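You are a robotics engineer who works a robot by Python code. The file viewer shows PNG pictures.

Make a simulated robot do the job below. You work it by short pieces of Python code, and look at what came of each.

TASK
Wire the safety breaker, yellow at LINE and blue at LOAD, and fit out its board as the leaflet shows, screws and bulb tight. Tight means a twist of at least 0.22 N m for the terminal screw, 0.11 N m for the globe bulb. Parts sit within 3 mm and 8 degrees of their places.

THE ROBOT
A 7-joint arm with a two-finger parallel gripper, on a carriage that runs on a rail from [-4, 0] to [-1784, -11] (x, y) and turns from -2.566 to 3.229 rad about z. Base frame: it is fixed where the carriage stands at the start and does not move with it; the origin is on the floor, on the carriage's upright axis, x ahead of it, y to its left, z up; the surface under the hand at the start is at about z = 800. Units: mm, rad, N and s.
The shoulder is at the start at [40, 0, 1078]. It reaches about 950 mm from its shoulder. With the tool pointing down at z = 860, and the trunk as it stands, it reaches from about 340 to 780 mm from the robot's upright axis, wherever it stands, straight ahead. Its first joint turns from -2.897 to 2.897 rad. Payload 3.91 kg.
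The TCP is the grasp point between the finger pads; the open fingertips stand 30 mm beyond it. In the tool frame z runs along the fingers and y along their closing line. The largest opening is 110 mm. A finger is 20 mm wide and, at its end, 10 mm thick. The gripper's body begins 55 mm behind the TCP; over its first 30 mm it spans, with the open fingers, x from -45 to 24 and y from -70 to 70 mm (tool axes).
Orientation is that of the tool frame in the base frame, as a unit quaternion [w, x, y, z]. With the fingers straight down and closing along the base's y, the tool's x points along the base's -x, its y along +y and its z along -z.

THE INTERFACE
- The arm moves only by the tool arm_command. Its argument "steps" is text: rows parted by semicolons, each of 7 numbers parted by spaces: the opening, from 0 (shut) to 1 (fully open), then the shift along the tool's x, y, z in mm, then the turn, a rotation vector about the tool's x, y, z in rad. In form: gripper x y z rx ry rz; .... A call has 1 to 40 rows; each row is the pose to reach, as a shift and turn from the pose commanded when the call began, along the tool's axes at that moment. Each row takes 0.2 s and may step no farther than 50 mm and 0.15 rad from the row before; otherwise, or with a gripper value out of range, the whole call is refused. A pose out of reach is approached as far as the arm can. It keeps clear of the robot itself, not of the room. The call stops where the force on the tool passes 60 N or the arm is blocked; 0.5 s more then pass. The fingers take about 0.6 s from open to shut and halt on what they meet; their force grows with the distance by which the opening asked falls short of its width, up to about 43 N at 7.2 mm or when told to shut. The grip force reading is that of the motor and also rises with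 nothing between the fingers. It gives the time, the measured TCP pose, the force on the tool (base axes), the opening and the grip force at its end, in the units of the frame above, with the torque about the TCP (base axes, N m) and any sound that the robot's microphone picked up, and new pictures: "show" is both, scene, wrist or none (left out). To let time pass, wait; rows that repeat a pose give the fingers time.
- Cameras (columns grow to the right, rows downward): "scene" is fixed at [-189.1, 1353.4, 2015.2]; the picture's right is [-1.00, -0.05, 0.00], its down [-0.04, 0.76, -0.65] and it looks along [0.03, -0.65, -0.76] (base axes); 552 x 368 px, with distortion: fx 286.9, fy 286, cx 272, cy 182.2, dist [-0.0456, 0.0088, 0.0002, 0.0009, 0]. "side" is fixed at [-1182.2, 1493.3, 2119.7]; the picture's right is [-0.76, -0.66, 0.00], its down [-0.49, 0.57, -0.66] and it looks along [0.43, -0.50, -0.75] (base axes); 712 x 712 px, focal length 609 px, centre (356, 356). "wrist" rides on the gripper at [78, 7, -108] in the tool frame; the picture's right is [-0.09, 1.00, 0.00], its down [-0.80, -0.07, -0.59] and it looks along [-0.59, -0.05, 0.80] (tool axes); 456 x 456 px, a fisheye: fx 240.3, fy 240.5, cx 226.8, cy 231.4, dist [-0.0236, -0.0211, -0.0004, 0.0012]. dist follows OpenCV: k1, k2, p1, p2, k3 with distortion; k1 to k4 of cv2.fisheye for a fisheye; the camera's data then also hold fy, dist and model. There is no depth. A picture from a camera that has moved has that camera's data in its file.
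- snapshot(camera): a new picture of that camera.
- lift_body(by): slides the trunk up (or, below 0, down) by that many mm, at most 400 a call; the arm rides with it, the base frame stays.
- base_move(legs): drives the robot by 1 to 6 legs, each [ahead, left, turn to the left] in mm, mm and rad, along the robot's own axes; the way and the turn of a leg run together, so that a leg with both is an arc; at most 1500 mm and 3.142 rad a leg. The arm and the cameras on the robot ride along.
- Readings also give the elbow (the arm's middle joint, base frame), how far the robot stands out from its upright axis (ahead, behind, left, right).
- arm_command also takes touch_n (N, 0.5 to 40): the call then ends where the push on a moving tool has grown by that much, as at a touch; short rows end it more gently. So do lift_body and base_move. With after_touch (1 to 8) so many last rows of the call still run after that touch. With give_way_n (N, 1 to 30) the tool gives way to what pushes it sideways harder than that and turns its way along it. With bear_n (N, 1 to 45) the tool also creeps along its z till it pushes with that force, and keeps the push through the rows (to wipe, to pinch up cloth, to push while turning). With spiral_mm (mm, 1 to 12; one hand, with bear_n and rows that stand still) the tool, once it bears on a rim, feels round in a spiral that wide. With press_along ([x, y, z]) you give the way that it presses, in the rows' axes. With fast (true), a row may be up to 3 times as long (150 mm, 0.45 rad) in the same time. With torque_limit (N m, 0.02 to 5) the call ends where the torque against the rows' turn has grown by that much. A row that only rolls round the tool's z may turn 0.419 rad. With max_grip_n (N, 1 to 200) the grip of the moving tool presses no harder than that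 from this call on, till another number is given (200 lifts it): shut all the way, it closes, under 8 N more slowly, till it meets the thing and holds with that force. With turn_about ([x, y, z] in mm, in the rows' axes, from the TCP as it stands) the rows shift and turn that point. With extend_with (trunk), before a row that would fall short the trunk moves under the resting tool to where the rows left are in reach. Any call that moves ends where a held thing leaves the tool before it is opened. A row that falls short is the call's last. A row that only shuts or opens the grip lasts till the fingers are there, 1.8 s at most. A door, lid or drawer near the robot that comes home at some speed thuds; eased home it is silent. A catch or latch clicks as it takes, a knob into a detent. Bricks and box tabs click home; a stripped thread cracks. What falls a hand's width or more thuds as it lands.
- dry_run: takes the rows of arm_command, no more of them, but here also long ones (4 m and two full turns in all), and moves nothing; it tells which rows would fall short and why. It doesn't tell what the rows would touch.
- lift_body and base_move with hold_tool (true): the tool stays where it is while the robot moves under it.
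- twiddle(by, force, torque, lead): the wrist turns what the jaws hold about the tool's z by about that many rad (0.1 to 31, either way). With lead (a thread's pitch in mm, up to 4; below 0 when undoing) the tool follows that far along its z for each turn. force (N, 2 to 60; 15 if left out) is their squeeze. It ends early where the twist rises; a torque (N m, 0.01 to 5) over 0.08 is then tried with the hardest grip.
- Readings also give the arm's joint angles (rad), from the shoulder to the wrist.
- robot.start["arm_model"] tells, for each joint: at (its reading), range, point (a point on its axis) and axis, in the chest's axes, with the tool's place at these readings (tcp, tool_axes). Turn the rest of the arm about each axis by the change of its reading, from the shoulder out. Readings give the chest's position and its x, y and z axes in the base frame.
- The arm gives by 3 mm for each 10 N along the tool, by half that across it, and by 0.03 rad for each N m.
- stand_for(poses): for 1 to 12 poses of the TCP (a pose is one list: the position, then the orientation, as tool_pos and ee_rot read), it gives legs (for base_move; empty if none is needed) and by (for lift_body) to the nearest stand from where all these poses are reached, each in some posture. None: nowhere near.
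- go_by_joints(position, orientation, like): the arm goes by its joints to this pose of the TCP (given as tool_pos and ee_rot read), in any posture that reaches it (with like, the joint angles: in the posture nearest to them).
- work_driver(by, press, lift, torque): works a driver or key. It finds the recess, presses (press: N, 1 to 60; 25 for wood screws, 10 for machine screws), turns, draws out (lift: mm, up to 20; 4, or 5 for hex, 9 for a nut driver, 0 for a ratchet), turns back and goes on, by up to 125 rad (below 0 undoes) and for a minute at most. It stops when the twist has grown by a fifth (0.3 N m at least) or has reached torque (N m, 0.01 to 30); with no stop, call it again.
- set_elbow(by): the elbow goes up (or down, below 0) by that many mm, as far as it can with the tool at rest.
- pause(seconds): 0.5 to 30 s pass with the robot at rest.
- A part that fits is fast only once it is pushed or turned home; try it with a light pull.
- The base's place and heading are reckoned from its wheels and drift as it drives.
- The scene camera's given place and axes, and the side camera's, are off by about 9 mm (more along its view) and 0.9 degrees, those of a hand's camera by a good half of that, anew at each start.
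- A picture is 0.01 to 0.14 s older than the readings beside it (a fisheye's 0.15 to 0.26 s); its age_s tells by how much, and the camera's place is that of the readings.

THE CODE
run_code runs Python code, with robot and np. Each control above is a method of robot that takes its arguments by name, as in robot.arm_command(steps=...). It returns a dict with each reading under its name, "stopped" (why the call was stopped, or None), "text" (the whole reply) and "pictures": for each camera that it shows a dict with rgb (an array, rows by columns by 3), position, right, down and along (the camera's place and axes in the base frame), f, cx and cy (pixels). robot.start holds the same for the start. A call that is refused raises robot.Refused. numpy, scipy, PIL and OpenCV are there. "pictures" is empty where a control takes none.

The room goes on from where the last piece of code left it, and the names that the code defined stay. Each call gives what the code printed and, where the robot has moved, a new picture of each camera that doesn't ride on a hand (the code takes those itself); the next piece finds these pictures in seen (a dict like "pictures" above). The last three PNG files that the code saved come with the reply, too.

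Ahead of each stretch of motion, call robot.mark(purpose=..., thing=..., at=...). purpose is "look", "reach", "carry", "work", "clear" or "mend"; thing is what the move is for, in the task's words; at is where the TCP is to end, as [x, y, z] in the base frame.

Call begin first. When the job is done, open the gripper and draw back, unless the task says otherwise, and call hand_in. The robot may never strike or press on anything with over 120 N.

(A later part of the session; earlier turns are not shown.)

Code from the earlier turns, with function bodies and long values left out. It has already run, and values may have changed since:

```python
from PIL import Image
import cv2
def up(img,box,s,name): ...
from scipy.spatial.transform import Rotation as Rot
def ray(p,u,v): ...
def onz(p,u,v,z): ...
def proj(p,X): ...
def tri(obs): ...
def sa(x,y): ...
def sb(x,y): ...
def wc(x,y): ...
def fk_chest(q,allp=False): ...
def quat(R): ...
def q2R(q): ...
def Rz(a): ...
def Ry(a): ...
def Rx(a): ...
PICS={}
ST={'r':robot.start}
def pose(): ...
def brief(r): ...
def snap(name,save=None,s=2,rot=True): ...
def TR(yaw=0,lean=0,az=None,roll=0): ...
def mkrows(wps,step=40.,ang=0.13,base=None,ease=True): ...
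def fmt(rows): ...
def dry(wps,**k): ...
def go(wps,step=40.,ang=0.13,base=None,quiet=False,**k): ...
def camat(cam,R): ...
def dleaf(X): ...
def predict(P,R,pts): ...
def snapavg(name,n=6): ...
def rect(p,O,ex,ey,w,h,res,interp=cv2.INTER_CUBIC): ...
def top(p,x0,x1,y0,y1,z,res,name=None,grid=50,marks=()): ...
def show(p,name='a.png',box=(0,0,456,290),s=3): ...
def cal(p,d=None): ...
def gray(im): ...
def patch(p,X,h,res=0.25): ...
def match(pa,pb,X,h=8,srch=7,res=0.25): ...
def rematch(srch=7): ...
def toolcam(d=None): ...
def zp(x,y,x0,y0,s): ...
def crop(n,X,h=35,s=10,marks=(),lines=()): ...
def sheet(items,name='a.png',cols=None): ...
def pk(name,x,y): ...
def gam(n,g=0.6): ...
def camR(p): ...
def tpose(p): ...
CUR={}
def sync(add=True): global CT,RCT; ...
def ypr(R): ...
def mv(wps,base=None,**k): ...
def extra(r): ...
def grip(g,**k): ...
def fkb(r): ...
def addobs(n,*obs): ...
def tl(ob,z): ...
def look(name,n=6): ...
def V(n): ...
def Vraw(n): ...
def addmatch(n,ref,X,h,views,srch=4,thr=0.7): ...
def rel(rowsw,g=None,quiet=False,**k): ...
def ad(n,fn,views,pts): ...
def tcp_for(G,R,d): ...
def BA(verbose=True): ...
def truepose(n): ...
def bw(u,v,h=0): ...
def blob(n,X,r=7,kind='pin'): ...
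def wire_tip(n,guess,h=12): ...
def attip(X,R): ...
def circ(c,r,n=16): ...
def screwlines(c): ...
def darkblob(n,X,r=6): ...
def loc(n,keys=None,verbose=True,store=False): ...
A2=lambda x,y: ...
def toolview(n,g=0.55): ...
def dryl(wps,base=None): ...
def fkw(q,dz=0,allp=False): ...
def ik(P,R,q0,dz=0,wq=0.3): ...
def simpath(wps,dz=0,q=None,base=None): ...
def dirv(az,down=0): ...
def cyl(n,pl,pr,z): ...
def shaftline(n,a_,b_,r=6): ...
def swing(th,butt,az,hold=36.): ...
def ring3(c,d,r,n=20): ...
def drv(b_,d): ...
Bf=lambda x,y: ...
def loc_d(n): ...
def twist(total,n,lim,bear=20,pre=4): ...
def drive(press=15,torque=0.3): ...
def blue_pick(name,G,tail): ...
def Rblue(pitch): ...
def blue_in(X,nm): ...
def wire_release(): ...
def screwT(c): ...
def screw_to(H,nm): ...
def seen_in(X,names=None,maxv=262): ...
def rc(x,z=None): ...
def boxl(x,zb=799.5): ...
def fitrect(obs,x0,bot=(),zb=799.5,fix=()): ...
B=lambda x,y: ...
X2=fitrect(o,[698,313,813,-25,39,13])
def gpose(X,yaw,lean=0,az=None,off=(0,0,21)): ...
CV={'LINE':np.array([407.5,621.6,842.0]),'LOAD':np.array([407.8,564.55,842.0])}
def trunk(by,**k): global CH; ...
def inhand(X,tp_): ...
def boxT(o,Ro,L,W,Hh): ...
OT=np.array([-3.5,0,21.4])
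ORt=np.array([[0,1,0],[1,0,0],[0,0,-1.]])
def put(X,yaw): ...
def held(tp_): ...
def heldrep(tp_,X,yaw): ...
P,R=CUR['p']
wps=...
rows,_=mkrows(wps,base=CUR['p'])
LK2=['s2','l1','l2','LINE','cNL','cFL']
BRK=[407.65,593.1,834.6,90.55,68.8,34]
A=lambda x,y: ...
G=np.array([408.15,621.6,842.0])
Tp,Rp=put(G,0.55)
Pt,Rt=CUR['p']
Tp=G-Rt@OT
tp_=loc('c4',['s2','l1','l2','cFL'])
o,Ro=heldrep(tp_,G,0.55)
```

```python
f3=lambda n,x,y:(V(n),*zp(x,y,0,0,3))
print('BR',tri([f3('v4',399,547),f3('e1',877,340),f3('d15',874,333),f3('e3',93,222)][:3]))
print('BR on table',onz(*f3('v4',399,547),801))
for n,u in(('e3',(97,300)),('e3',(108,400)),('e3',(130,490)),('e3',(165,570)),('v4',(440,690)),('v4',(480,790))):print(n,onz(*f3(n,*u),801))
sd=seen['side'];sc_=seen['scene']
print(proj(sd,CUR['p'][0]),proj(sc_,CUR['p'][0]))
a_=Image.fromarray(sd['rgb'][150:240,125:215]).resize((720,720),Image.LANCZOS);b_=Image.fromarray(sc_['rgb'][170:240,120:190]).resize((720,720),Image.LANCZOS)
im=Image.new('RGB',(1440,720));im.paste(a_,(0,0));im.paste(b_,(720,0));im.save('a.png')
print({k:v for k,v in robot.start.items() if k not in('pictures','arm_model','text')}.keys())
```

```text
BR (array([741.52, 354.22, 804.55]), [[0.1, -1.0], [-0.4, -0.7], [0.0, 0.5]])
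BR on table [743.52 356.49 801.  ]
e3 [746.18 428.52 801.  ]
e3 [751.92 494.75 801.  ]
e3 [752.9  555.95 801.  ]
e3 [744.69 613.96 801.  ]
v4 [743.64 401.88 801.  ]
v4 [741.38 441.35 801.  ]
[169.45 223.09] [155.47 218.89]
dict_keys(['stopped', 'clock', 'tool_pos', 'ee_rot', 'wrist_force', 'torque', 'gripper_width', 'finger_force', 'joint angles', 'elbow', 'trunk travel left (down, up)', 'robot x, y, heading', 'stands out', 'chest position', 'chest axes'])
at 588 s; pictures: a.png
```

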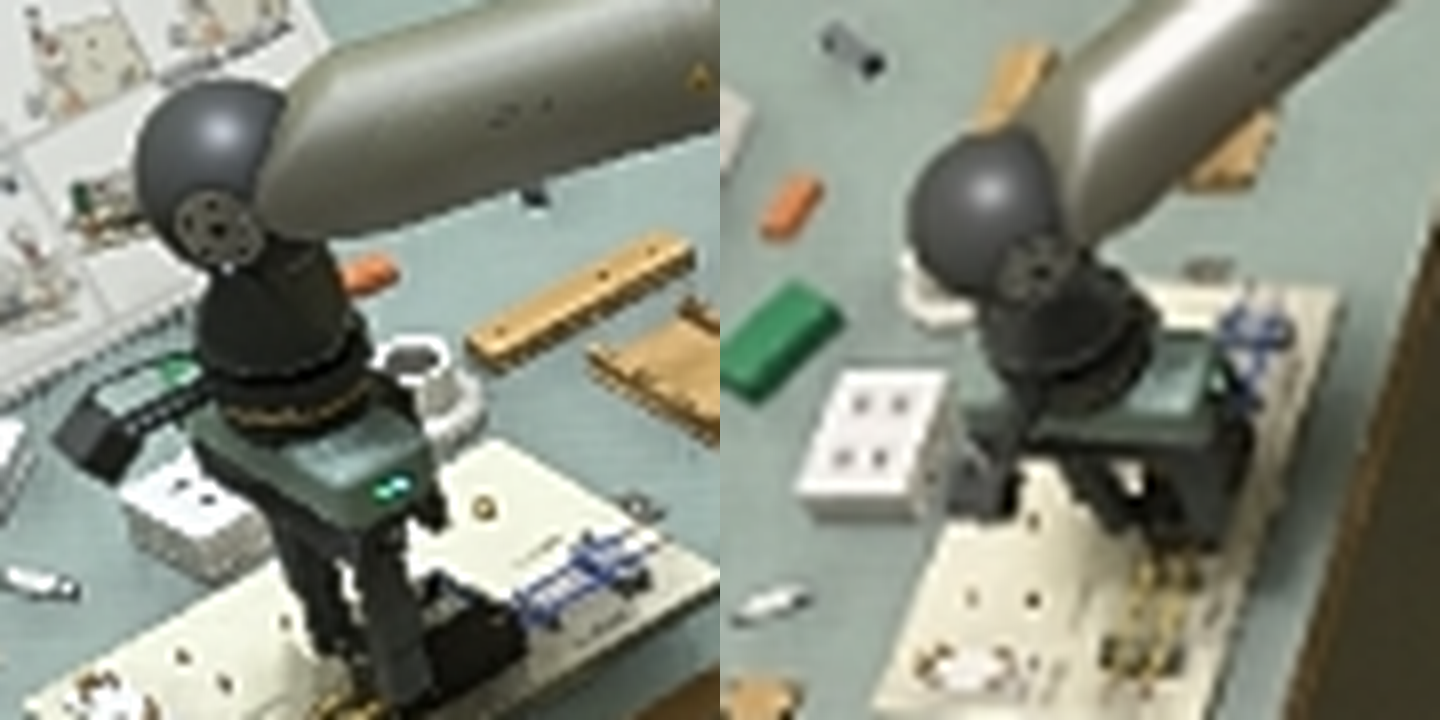

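```python
P,R=CUR['p']
robot.mark(purpose='clear',thing='terminal cover',at=(P+[0,0,35]).tolist())
grip(0.42)
P,R=CUR['p']
mv([(P+[0,2,16],R,0.44,16),(P+[8,-4,42],R,0.44)])
p=snapavg('c5',3)
Tc2,Rc2=gpose(X2,X2[3]+270,off=(3.5,0,21))
wps=[([540,470,915],TR(255),0.44),(Tc2+[-14,12,50],Rc2,0.44),(Tc2+[0,0,28],Rc2,0.44),(Tc2+[0,0,14],Rc2,0.44,14)]
rows,_=mkrows(wps,base=CUR['p']);print(robot.dry_run(steps=fmt(rows))['text'])
robot.mark(purpose='reach',thing='terminal cover',at=Tc2.tolist())
mv(wps)
p=look('c6');Pt,Rt=loc('c6',['h1','h2','h3']);print(Pt-Tc2,ST['r']['joint angles'])
sheet([(gam('c6',.6),X2[:3],dict(h=60,s=6,lines=boxl(X2))),(gam('c5',.6),G,dict(h=60,s=6))],'a.png');show(V('c6'),'b.png')
```

```text
t 588.0 P [408.05 625.37 865.03] ypr [-89.47   0.09 -75.38] F [-1.2, 0.1, -0.2] T [-0.01, 0.0, 0.04] w 45.7 gf 0.0
  > mean force: [-0.3, 0.15, -0.11]
t 589.3 P [414.7  622.13 906.58] err [-1.35  0.76 -0.44] rot err [ 0.57  0.8  -0.86] ypr [ -89.52    0.06 -112.72] F [-0.4, 0.3, -0.1] T [-0.03, 0.0, -0.01] w 48.8 gf 0.2
every row is in reach
t 592.4 P [701.61 305.08 848.68] err [ 1.39 -2.25  0.2 ] rot err [-3.96  0.54  4.03] ypr [-122.18    0.23  -97.69] F [0.6, 0.0, -0.4] T [-0.02, 0.0, -0.01] w 48.8 gf 0.0
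c6 loc {'h1': [-0.1, 0.2], 'h2': [-0.1, 0.1], 'h3': [0.1, -0.5]} true [701.09 306.24 849.11] minus reading [-0.43  0.7   0.16] [-122.14    0.21  -91.09]
[ 0.87 -1.1  14.64] [0.248, 1.337, -0.78, 0.595, -2.372, -1.375, -0.831]
at 593 s; pictures: scene, side, a.png, b.png
```

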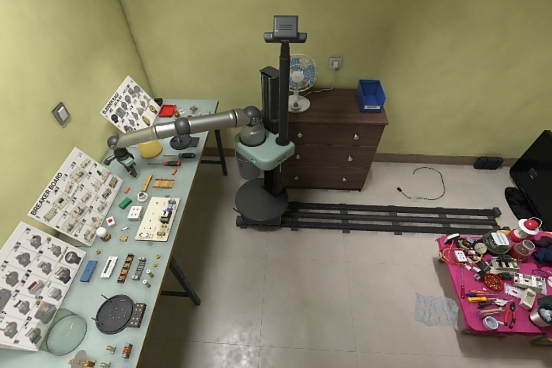

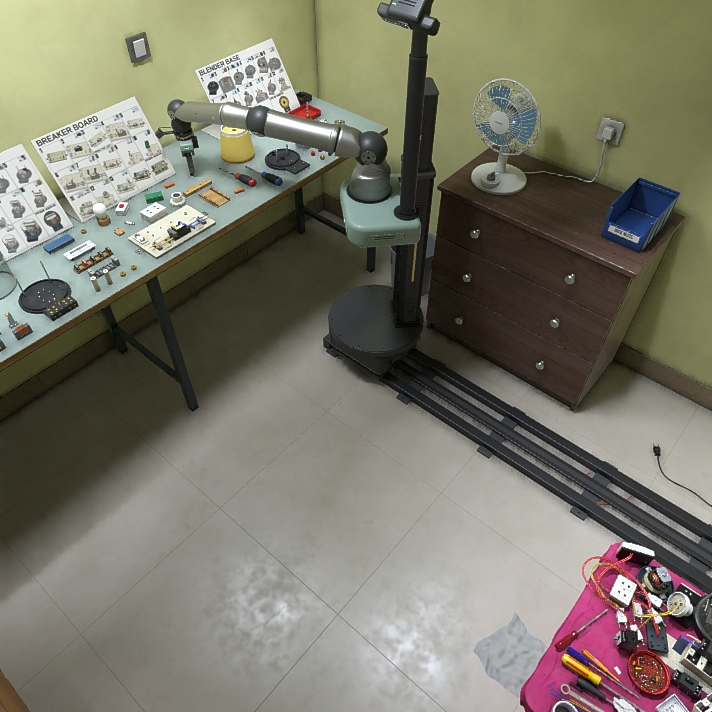

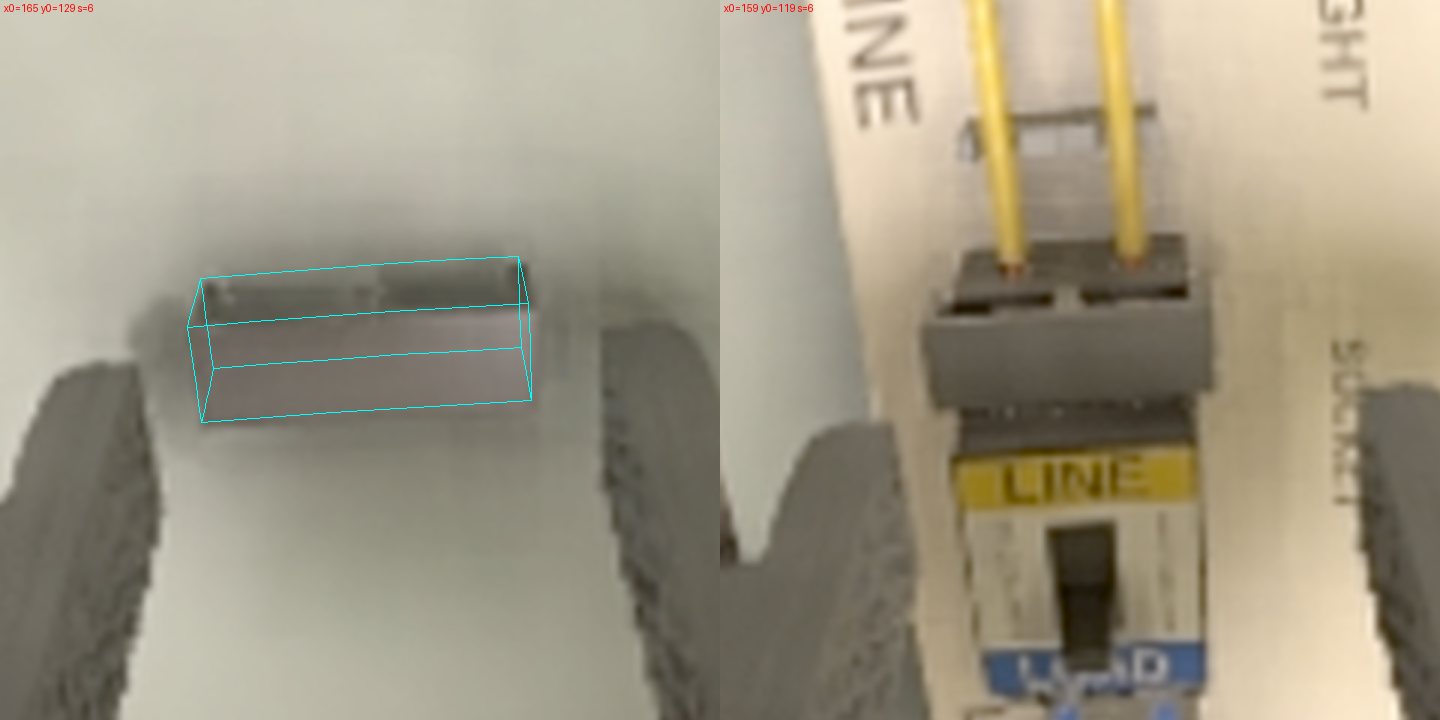

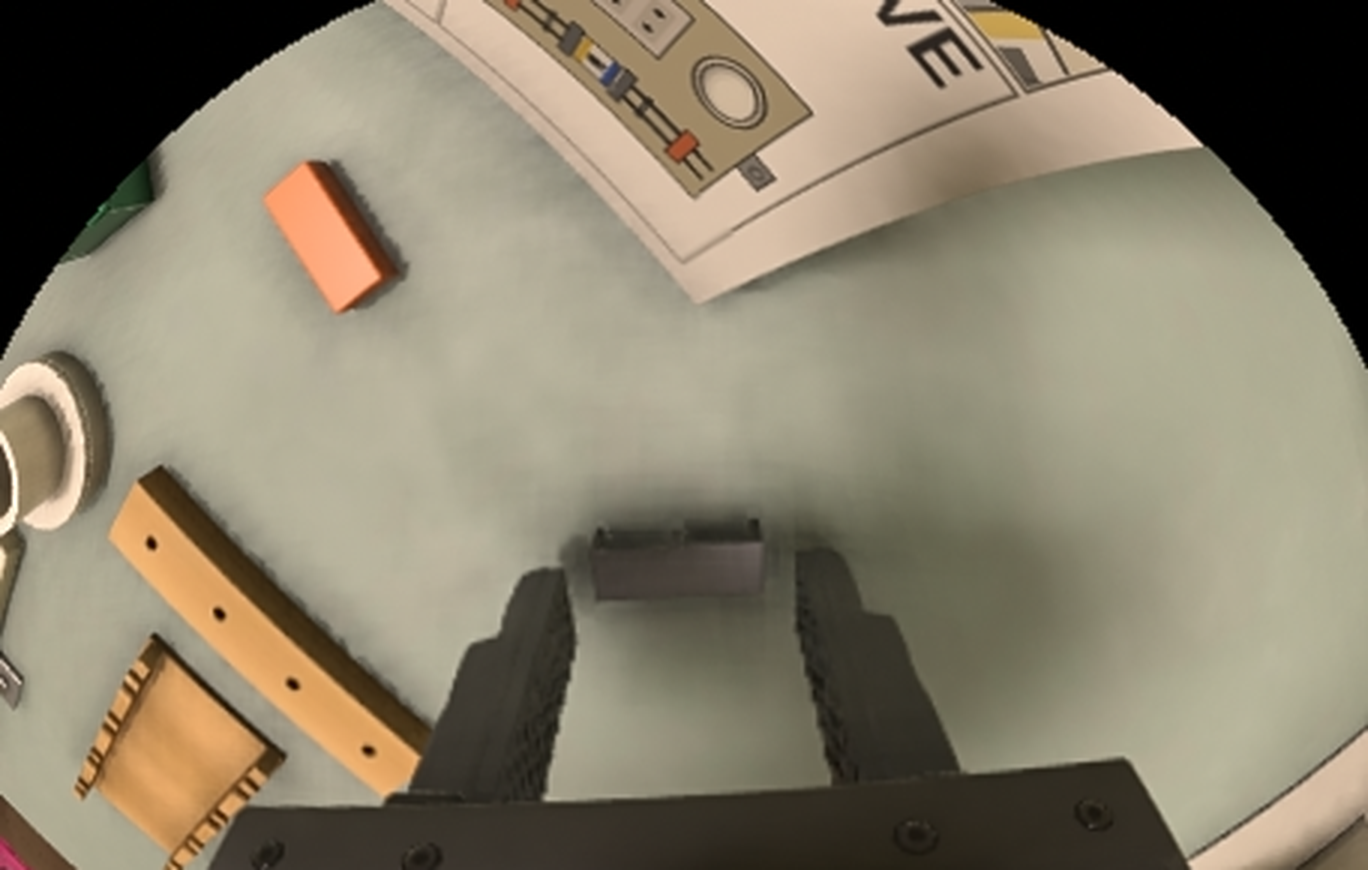

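```python
X2c=X2.copy();X2c[:3]+=0.6*Rt[:,1]-0.6*Rt[:,0]
Tc2,Rc2=gpose(X2c,X2[3]+270,off=(3.5,0,21))
mv([(Tc2+[0,0,6],Rc2),(Tc2,Rc2,None,6)])
grip(0.28)
p=look('c7');Pt,Rt=loc('c7',['h1','h2','h3'])
OT,ORt_=inhand(X2c,(Pt,Rt));print(OT,ORt_)
OT[1]=0
sheet([(toolview('c7',.5),OT,dict(h=45,s=8)),(toolview('c7',.5),OT,dict(h=45,s=8,lines=boxT(OT,ORt,39,12.3,14)))],'a.png')
# leaflet plane in the present calibration
BRl=np.array([741.8,354.6,804]);ex_=np.array([0,-1.,0]);ey_=-np.array([0.473,0,1])/np.hypot(0.473,1)
Image.fromarray(rect(gam('c6',.9),BRl-100*ex_-80*ey_,ex_,ey_,105,85,0.1,cv2.INTER_LANCZOS4)).save('b.png')
```

```text
t 593.7 P [701.18 306.05 833.24] err [ 0.77 -0.46 -1.24] rot err [-2.72  1.18 -4.99] ypr [-122.7     0.17 -113.63] F [-0.1, 0.1, -0.5] T [0.0, -0.03, -0.01] w 48.8 gf 0.0
t 594.4 P [699.95 306.81 834.08] ypr [-122.71    0.2   154.37] F [-0.4, -0.3, 0.9] T [-0.02, -0.02, 0.0] w 38.0 gf 42.4
  > mean force: [-0.1, 0.13, 0.15]
c7 loc {'h1': [-0.1, 0.1], 'h2': [0.0, 0.2], 'h3': [0.1, -0.4]} true [699.87 306.38 833.97] minus reading [-0.07 -0.46 -0.1 ] [-122.7     0.21  151.39]
[ 3.91  0.44 20.49] [[ 0.  1. -0.]
 [ 1. -0. -0.]
 [-0. -0. -1.]]
at 595 s; pictures: scene, side, a.png, b.png
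```

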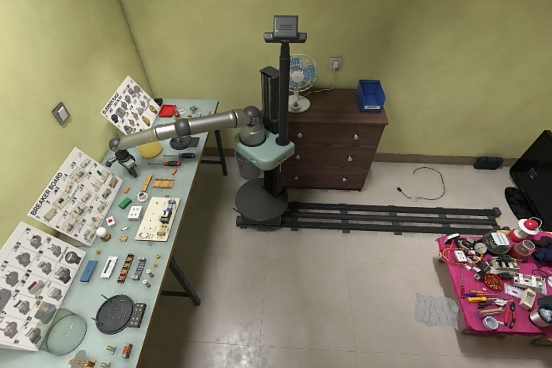

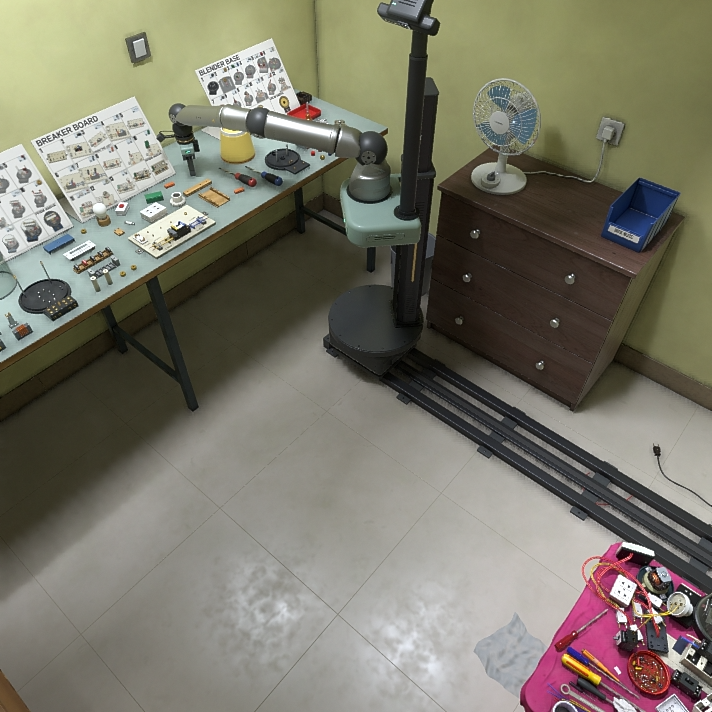

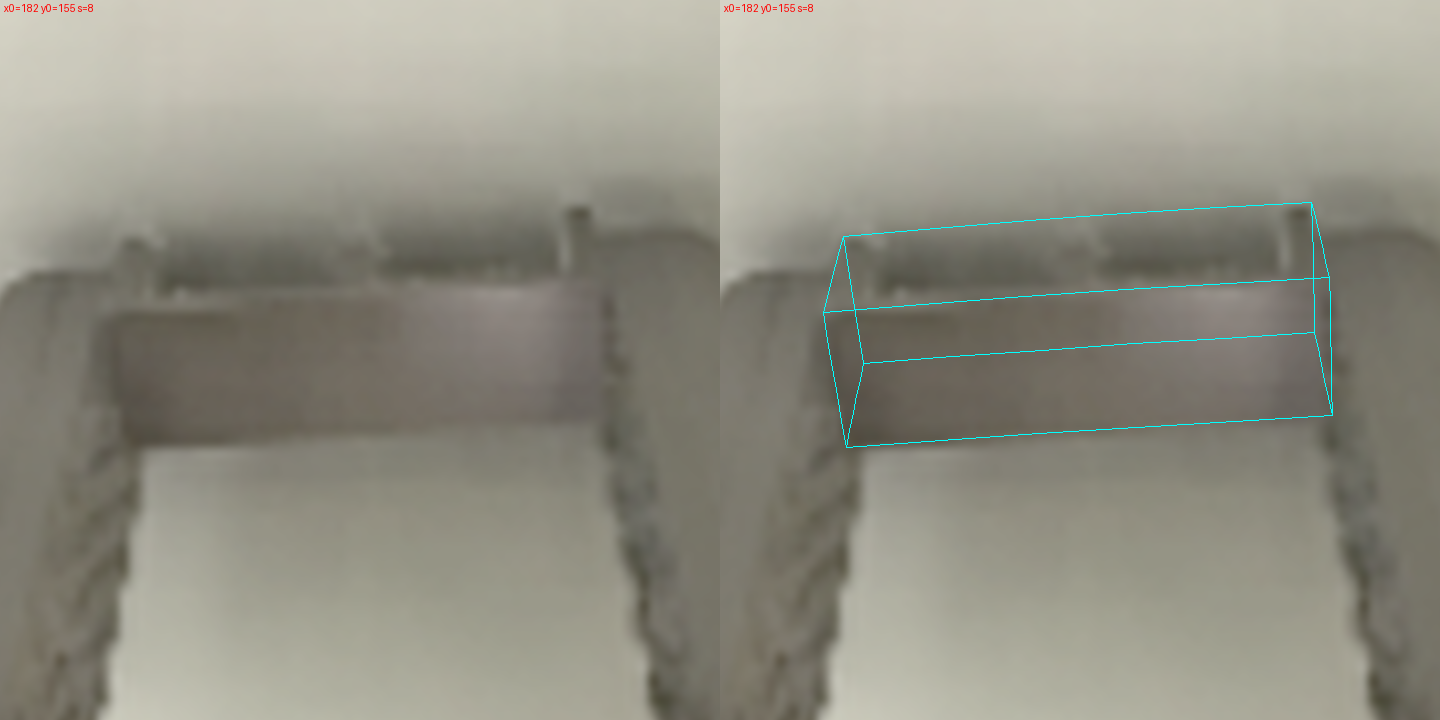

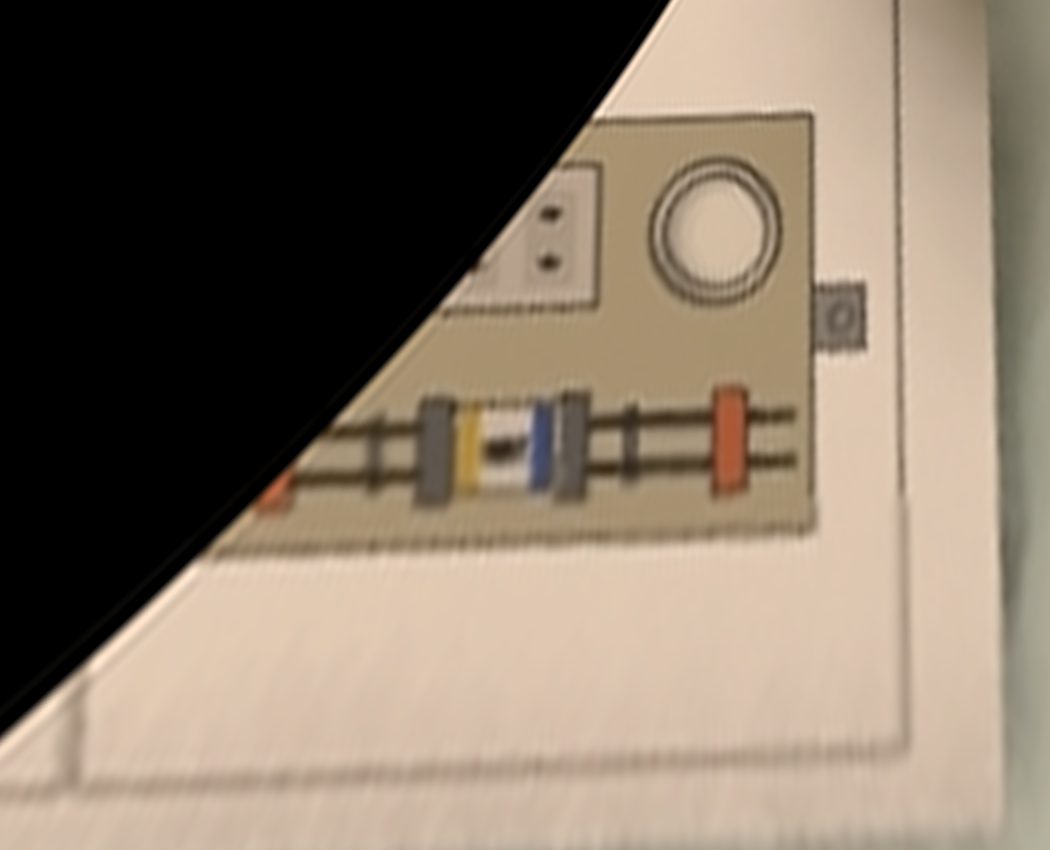

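```python
OT=np.array([3.7,0,20.5])
G=np.array([408.1,564.55,843.6]);Tp,Rp=put(G,0.55);print(Tp,ypr(Rp))
P,R=CUR['p']
wps=[(P+[-4,0,32],R,None,30),([590,400,912],Rz(np.radians(14))@R),(Tp+[22,-20,44],Rp),(Tp+[0,-3,30],Rp),(Tp+[0,-0.5,9],Rp,None,8)]
rows,_=mkrows(wps,base=CUR['p']);print(robot.dry_run(steps=fmt(rows))['text'])
robot.mark(purpose='carry',thing='terminal cover',at=Tp.tolist())
mv(wps)
p=look('c8');tp_=loc('c8',['s1','s2','l1','l2','cFL','SOCK']);o,Ro=heldrep(tp_,G,0.55);print(ST['r']['joint angles'])
BRK=[407.9,593.1,834.6,90.55,68.8,34];BODY=[407.9,593.1,848,90.55,36,34]
sheet([(gam('c8',.5),G+[0,8,0],dict(h=45,s=8)),(gam('c8',.5),G+[0,8,0],dict(h=45,s=8,lines=boxT(o,Ro,39,12.3,14)+boxl(BODY,834.6)))],'a.png');show(V('c8'),'b.png')
```

```text
[408.14 560.85 864.1 ] [-89.45   0.     0.  ]
every row is in reach
t 598.6 P [408.13 560.72 872.81] err [-0.    0.37 -0.29] rot err [ 2.64 -1.65 -3.81] ypr [-89.67   0.18  57.85] F [-0.8, -0.5, 0.6] T [-0.02, -0.04, 0.0] w 38.0 gf 42.4
c8 loc {'s1': [0.1, -0.0], 's2': [-0.0, 0.0], 'l1': [-0.1, 0.0], 'l2': [-0.1, -0.1], 'SOCK': [0.2, 0.1]} true [408.5  560.36 873.12] minus reading [ 0.26 -0.28  0.03] [-89.65   0.18  57.35]
held - goal [ 0.41 -0.43  9.03] rot deg [ 0.15 -0.1  -0.2 ]
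[-0.469, 1.037, -0.702, 1.197, -2.478, -1.127, -0.997]
at 599 s; pictures: scene, side, a.png, b.png
```

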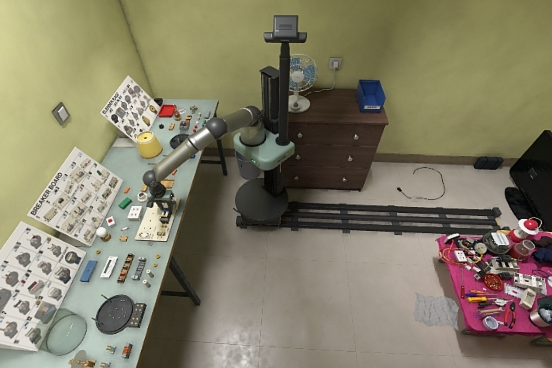

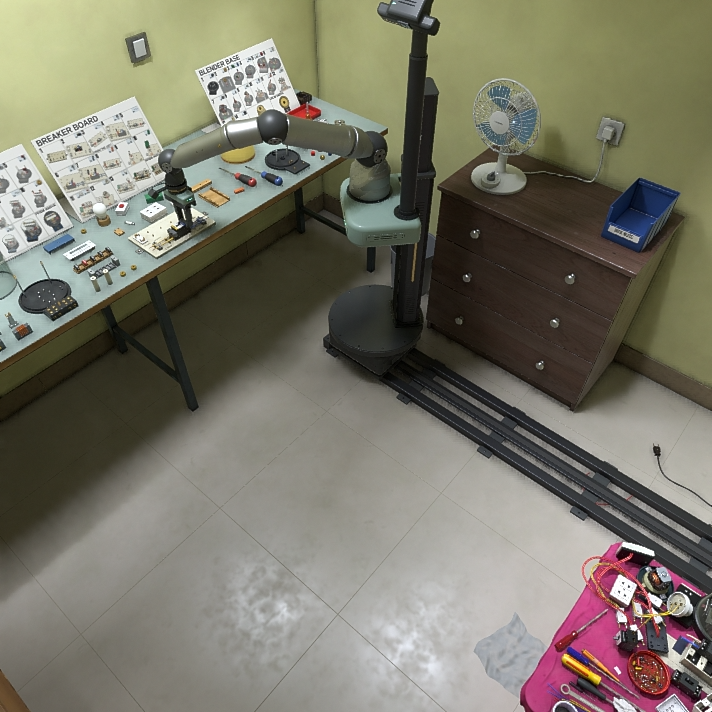

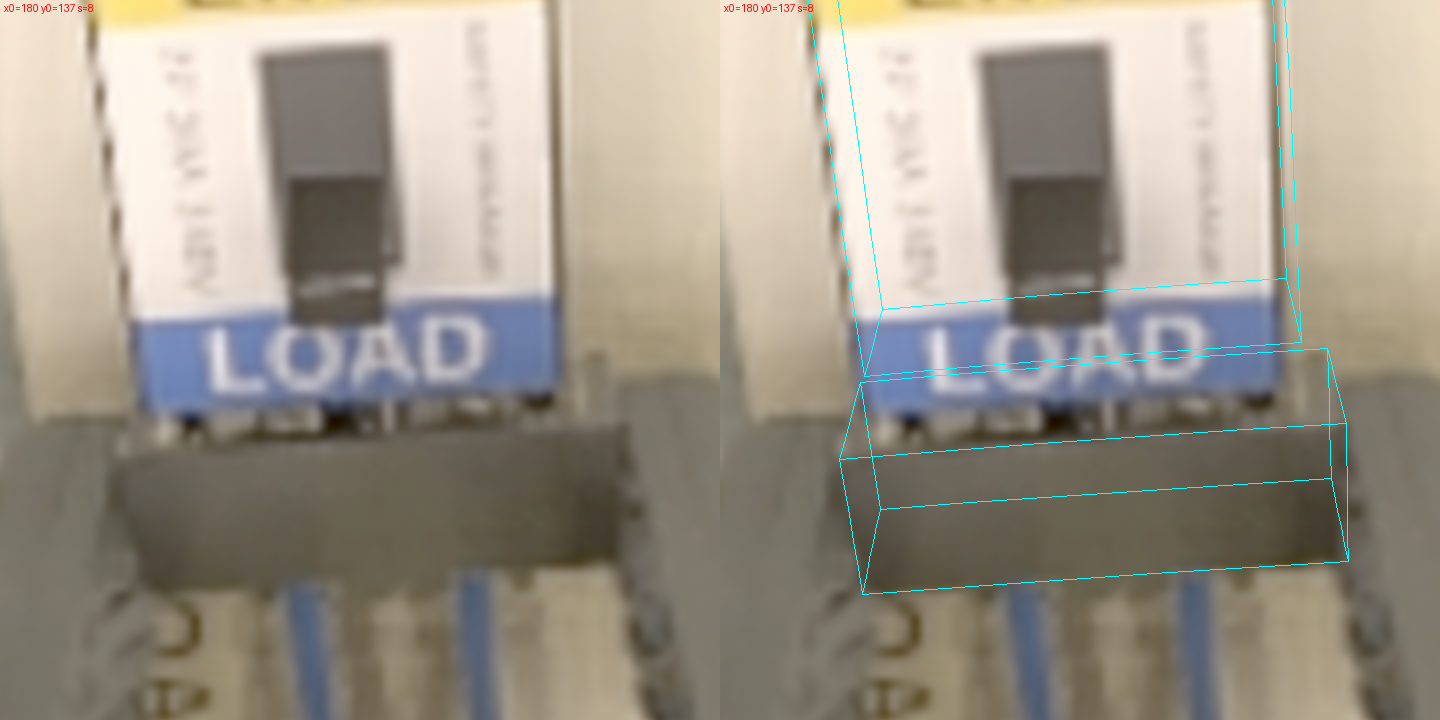

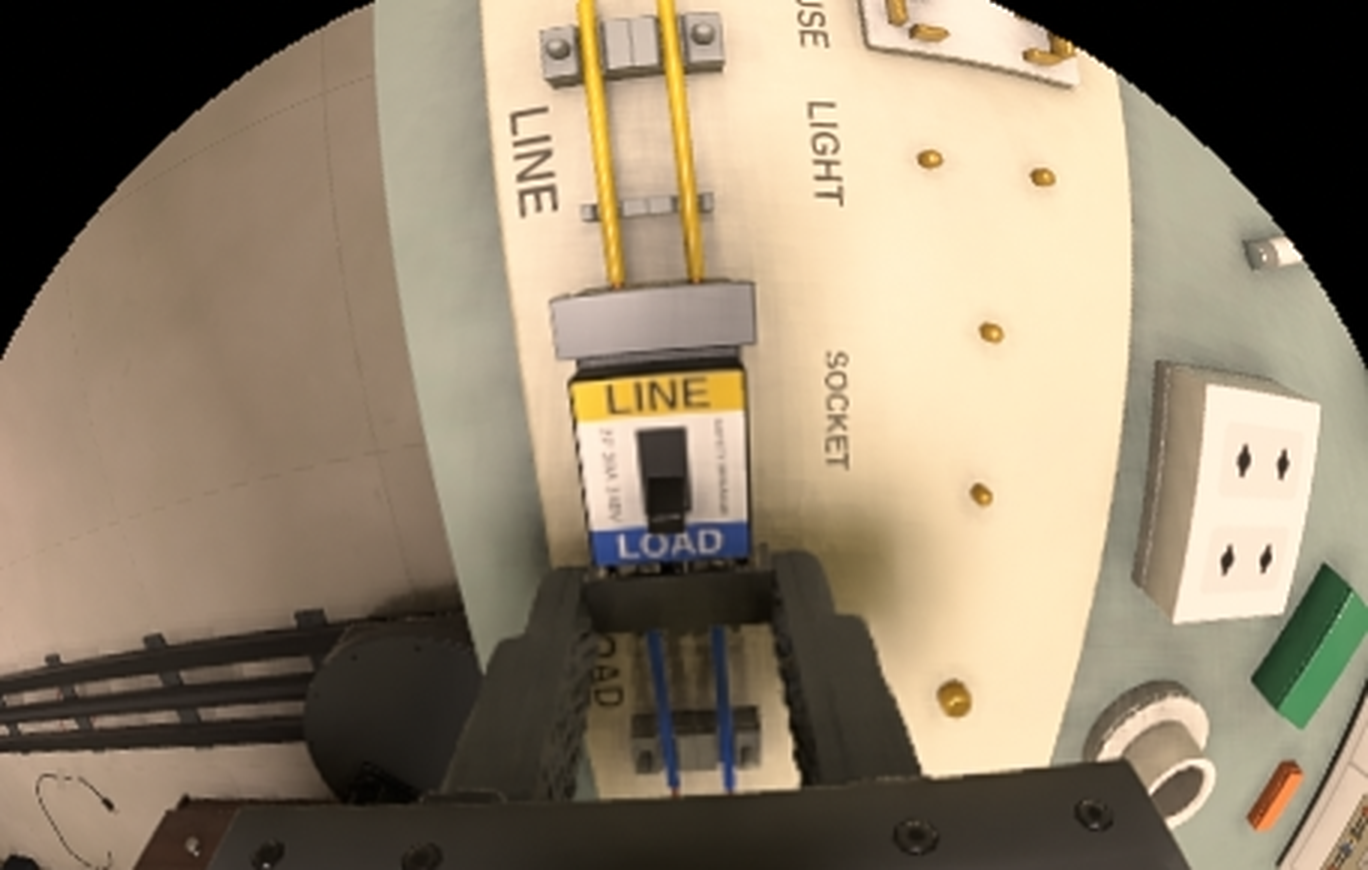

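```python
A=lambda x,y:pk('a.png',x,y);F3=lambda x,y:(V('c8'),*zp(x,y,0,0,3))
for z in(847,848,849,850):
    a_,b_=onz(*A(143,413),z),onz(*A(556,393),z);c_,d_=onz(*A(107,28),z),onz(*A(545,3),z);print(z,(a_+b_)/2,np.linalg.norm(a_-b_),(c_+d_)/2,np.linalg.norm(c_-d_))
a_,b_=onz(*A(306,600),822.1),onz(*A(477,590),822.1);print('wires',(a_+b_)/2,np.linalg.norm(a_-b_))
print('rib',onz(*A(383,415),o[2]-9))
sheet([(gam('c8',.6),[407.5,621.6,843.6],dict(h=45,s=8,lines=boxl([407.65,621.4,843.6,0.55,39,12.3],829.6))),(gam('c8',.45),[408,570,843.6],dict(h=36,s=10))],'b.png')
```

```text
847 [406.69 570.94 847.  ] 32.719646423092605 [407.56 602.7  847.  ] 31.75099789134246
848 [406.75 571.42 848.  ] 32.48106237055495 [407.61 602.95 848.  ] 31.519476998632367
849 [406.8  571.89 849.  ] 32.24247831801736 [407.66 603.19 849.  ] 31.28795610592239
850 [406.86 572.37 850.  ] 32.00389426547965 [407.71 603.44 850.  ] 31.056435213212357
wires [407.76 537.68 822.1 ] 16.916812437003944
rib [409.19 567.92 843.63]
at 599 s; pictures: b.png
```

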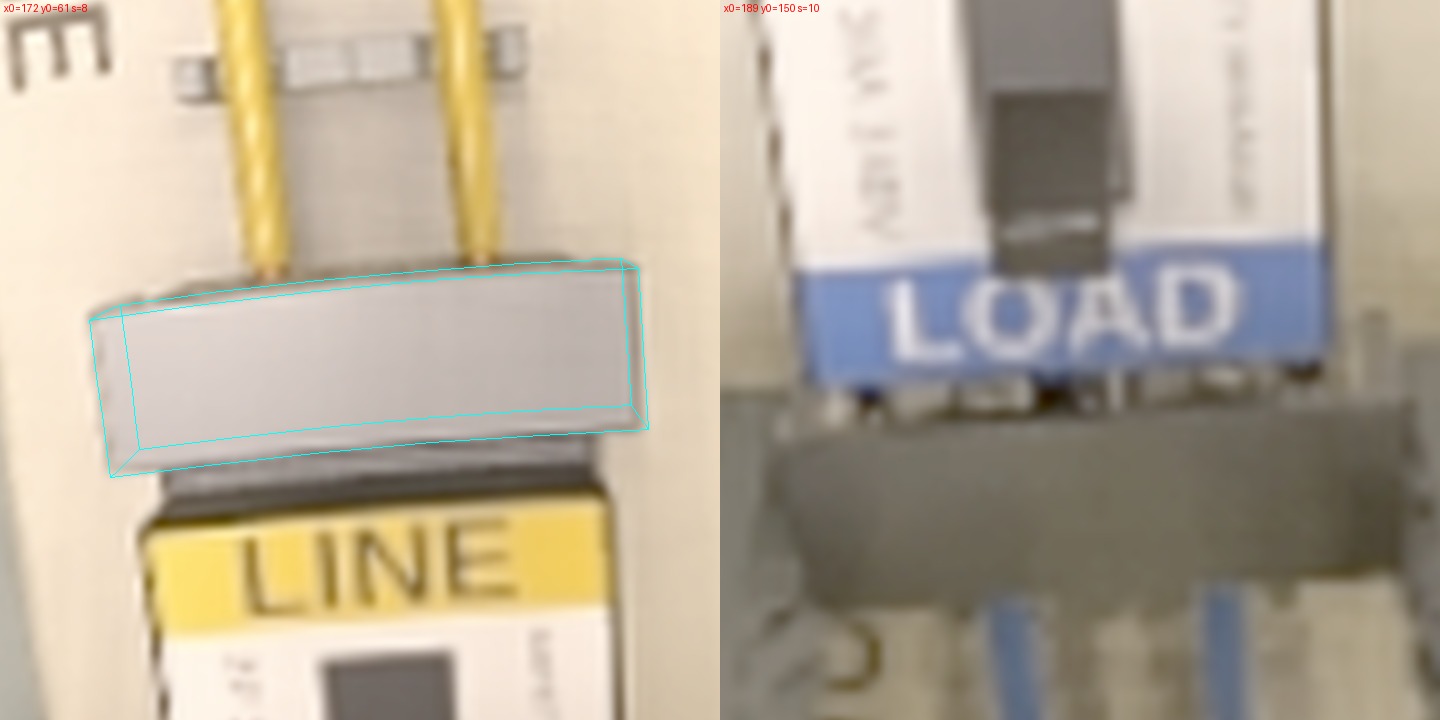

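```python
def edges(n,z,ys,x0=385,x1=430,plot=None):
    p=V(n);xs=np.arange(x0,x1,0.1);out=[]
    for y in ys:
        pr=[]
        for dy in(-1.5,0,1.5):
            uv=proj(p,np.stack([xs,np.full_like(xs,y+dy),np.full_like(xs,z)],1)).astype(np.float32);pr.append(cv2.remap(p['rgb'],uv[None,:,0],uv[None,:,1],cv2.INTER_CUBIC)[0].astype(float).mean(1))
        pr=np.mean(pr,0);g=np.gradient(pr);i=np.argmax(g*((xs>389)&(xs<395)));j=np.argmin(g*((xs>420)&(xs<427)))
        out.append((y,round(xs[i],1),round(xs[j],1),round((xs[i]+xs[j])/2,2)))
    print(n,out)
for n in('c8','v8','c3','c4','e8','u10'):edges(n,848,(582,588,594,600))
ims=[top(gam(n,.7),380,436,550,636,848,0.12,None,grid=10) for n in('c8','v8')]
im=Image.new('RGB',(ims[0].size[0]*2,ims[0].size[1]));im.paste(ims[0],(0,0));im.paste(ims[1],(ims[0].size[0],0));im.save('a.png')
```

```text
c8 [(582, np.float64(390.9), np.float64(422.9), np.float64(406.9)), (588, np.float64(391.0), np.float64(423.2), np.float64(407.1)), (594, np.float64(391.0), np.float64(423.3), np.float64(407.15)), (600, np.float64(391.0), np.float64(423.4), np.float64(407.2))]
v8 [(582, np.float64(392.1), np.float64(422.2), np.float64(407.15)), (588, np.float64(392.4), np.float64(424.1), np.float64(408.25)), (594, np.float64(392.1), np.float64(426.3), np.float64(409.2)), (600, np.float64(391.6), np.float64(423.2), np.float64(407.4))]
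c3 [(582, np.float64(391.9), np.float64(423.0), np.float64(407.45)), (588, np.float64(391.6), np.float64(423.1), np.float64(407.35)), (594, np.float64(392.0), np.float64(423.1), np.float64(407.55)), (600, np.float64(392.0), np.float64(423.2), np.float64(407.6))]
c4 [(582, np.float64(391.5), np.float64(423.0), np.float64(407.25)), (588, np.float64(391.6), np.float64(423.0), np.float64(407.3)), (594, np.float64(391.6), np.float64(423.0), np.float64(407.3)), (600, np.float64(391.3), np.float64(422.8), np.float64(407.05))]
e8 [(582, np.float64(391.8), np.float64(422.1), np.float64(406.95)), (588, np.float64(392.1), np.float64(422.6), np.float64(407.35)), (594, np.float64(391.7), np.float64(422.7), np.float64(407.2)), (600, np.float64(392.1), np.float64(423.1), np.float64(407.6))]
u10 [(582, np.float64(393.5), np.float64(422.2), np.float64(407.85)), (588, np.float64(392.7), np.float64(426.3), np.float64(409.5)), (594, np.float64(390.5), np.float64(420.8), np.float64(405.65)), (600, np.float64(389.7), np.float64(424.1), np.float64(406.9))]
at 599 s; pictures: a.png
```

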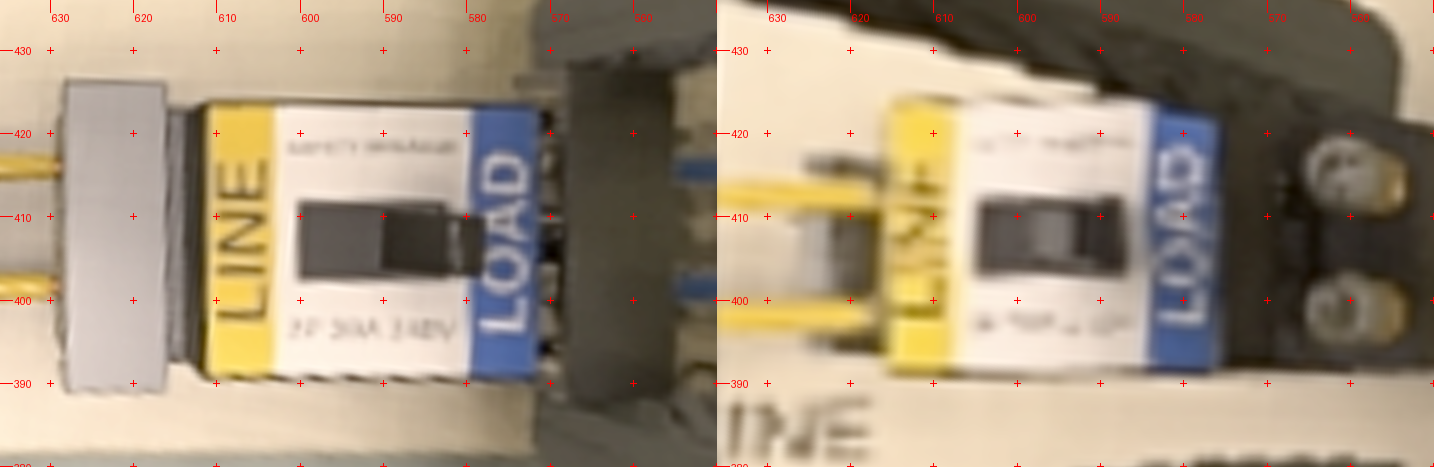

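```python
G=np.array([407.6,564.55,843.6])
Pt,Rt=CUR['p'];Tp=G-Rt@OT
r=mv([(Tp+[0,0,7.5],Rt),(Tp+[0,0,6],Rt),(Tp+[0,0,-3],Rt,None,1.5)],touch_n=3)
p=look('c9');tp_=loc('c9',['s1','s2','l1','l2','SOCK']);o,Ro=heldrep(tp_,G,0.55);print(ST['r']['text'].split('\n')[3:6])
```

```text
t 600.7 P [408.95 560.3  867.35] err [ 1.36 -0.49  6.26] rot err [0.84 0.46 1.83] ypr [-89.55   0.21  70.43] F [-0.8, -0.6, 1.2] T [-0.01, -0.04, -0.01] w 38.0 gf 42.3
  STOP: stopped in row 6: the force on the tool changed by as much as was asked; the commanded pose now lies on the row's line, as far along as the tool got
  > stopped in row 6: the force on the tool changed by as much as was asked; the commanded pose now lies on the row's line, as far along as the tool got
c9 loc {'s1': [-0.0, 0.1], 's2': [-0.0, 0.0], 'l1': [0.1, -0.0], 'l2': [-0.0, -0.3], 'SOCK': [-0.0, 0.1]} true [408.16 560.9  868.18] minus reading [-0.78  0.6   0.83] [-89.55   0.22  73.22]
held - goal [0.55 0.13 4.1 ] rot deg [ 0.21 -0.06 -0.1 ]
['wrist_force: [1.0, 0.0, 0.9]', 'mean force: [-0.15, 0.44, 0.88]', 'torque: [0.02, 0.02, -0.02]']
at 601 s; pictures: scene, side
```

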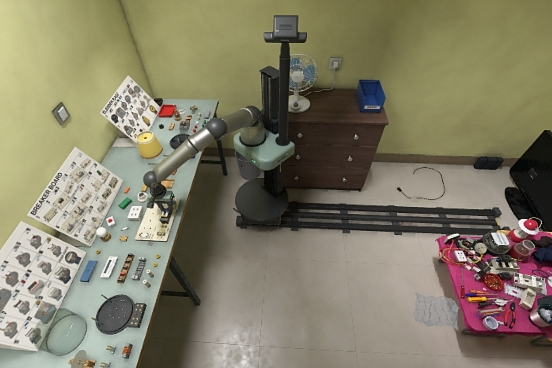

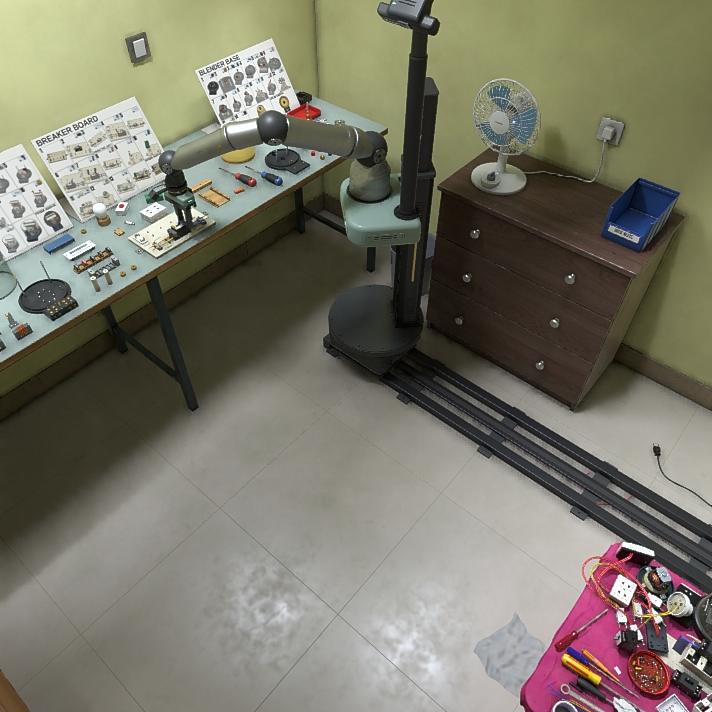

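```python
r=rel([(-0.8,0,0.3),(-0.8,0,0)]+[(-0.8,0,-1.3*i) for i in range(1,6)],touch_n=4)
p=look('c10');tp_=loc('c10',['s1','s2','l1','l2','SOCK']);o,Ro=heldrep(tp_,G,0.55);print(ST['r']['text'].split('\n')[3:6])
sheet([(gam('c10',.5),G+[0,8,0],dict(h=45,s=8)),(gam('c10',.5),G+[0,8,0],dict(h=45,s=8,lines=boxT(o,Ro,39,12.3,14)))],'a.png')
```

```text
t 602.8 P [407.19 559.35 863.87] ypr [-89.57   0.12  86.88] F [0.3, -0.6, 1.3] T [-0.01, 0.06, -0.02] w 38.0 gf 42.6
  > heard: snap
c10 loc {'s1': [-0.2, -0.0], 's2': [-0.1, 0.1], 'l1': [0.2, 0.1], 'l2': [0.1, -0.1], 'SOCK': [-0.0, 0.0]} true [407.81 560.02 863.95] minus reading [-0.21 -0.58  0.25] [-89.49   0.08 -49.87]
held - goal [ 0.19 -0.85 -0.15] rot deg [-0.06 -0.05 -0.04]
['wrist_force: [-0.1, -1.8, 3.5]', 'mean force: [0.38, -1.46, 3.4]', 'torque: [-0.06, 0.04, 0.03]']
at 603 s; pictures: scene, side, a.png
```

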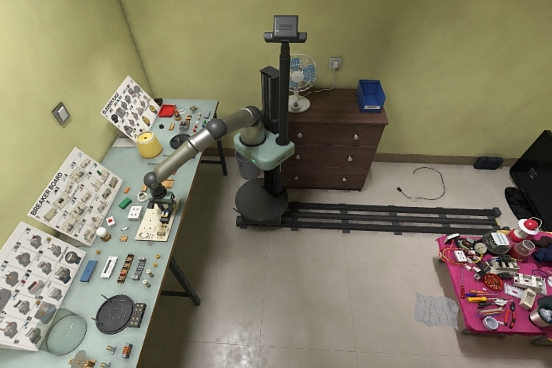

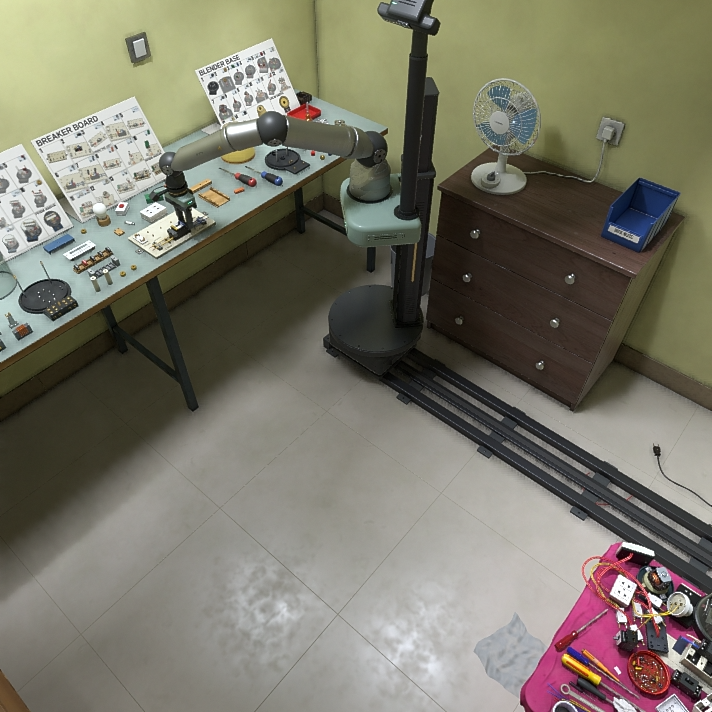

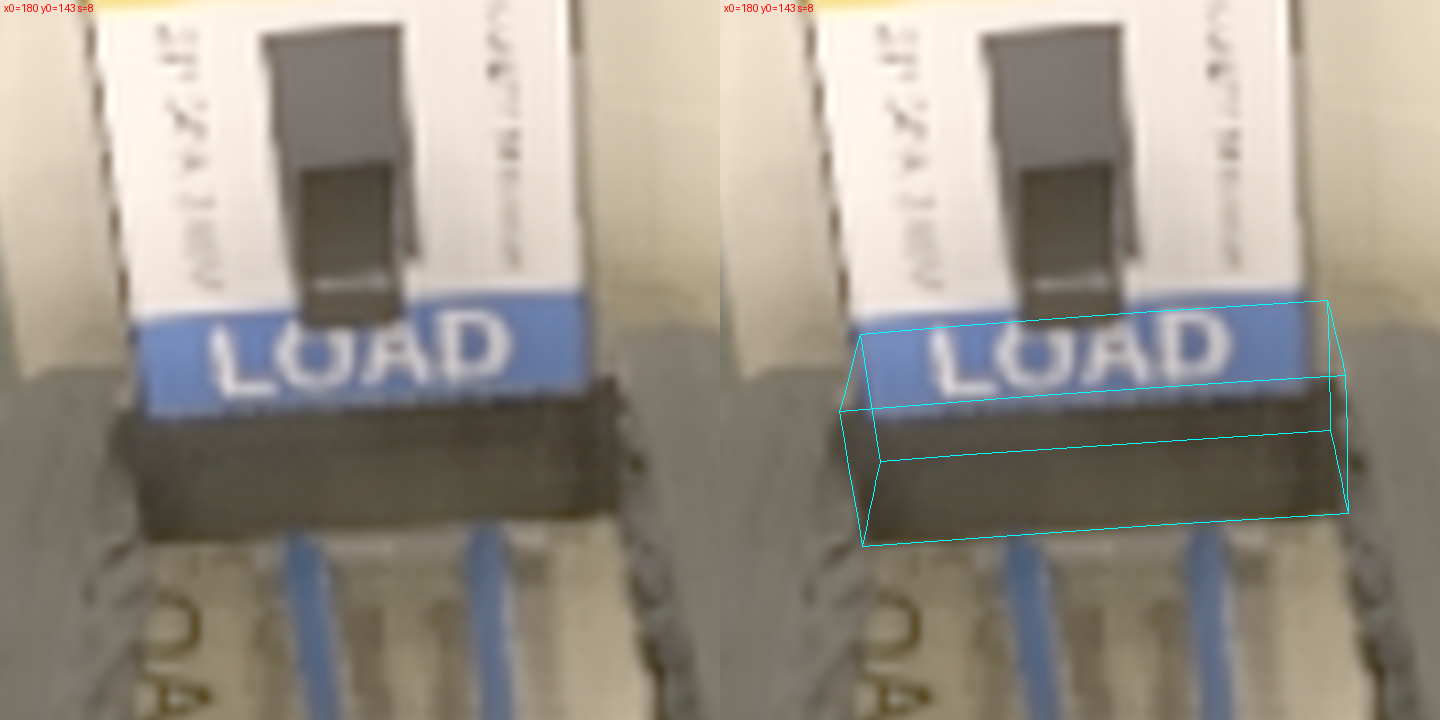

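```python
vs=[n for n in PICS if n!='tmp']
O1=np.array([463,273,805.]);O2=np.array([688,420,805.])
for X in(O1,O2):
    for o_ in seen_in(X)[:10]:print(o_)
    print()
sheet([(gam(n,.8),O1,dict(h=36,s=6)) for n in('c1','c2','e11','d15','w2','e12')],'a.png',3)
sheet([(gam(n,.8),O2,dict(h=36,s=6)) for n in('c6','c7','v1','e3','c8','d15')],'b.png',3)
```

```text
(132, 'w11', [265.0, 63.0], [-0.15, 0.11, -0.98])
(133, 'w2', [214.0, 70.0], [0.05, 0.13, -0.99])
(141, 'w10', [264.0, 62.0], [-0.15, 0.1, -0.98])
(143, 'w1', [215.0, 71.0], [0.05, 0.13, -0.99])
(158, 'u2', [305.0, 51.0], [-0.3, -0.13, -0.94])
(165, 'u1', [302.0, 49.0], [-0.29, -0.14, -0.95])
(168, 'u7', [345.0, 56.0], [-0.45, -0.13, -0.89])
(173, 'c2', [340.0, 183.0], [0.13, -0.56, -0.82])
(174, 'u6', [343.0, 56.0], [-0.44, -0.13, -0.89])
(181, 'd2', [147.0, 235.0], [-0.45, 0.36, -0.82])

(161, 'c7', [99.0, 86.0], [-0.37, 0.33, -0.87])
(174, 'c6', [109.0, 84.0], [-0.34, 0.3, -0.89])
(180, 'v2', [159.0, 211.0], [0.32, 0.47, -0.82])
(189, 'v1', [160.0, 209.0], [0.31, 0.47, -0.83])
(198, 'v5', [213.0, 252.0], [0.11, 0.66, -0.75])
(204, 'v4', [212.0, 246.0], [0.11, 0.63, -0.77])
(246, 'u7', [82.0, 251.0], [0.61, 0.51, -0.61])
(248, 'u6', [86.0, 247.0], [0.6, 0.5, -0.62])
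(263, 'u2', [64.0, 253.0], [0.67, 0.48, -0.57])
(264, 's2', [15.0, 201.0], [0.81, 0.21, -0.55])
at 603 s; pictures: a.png, b.png
```

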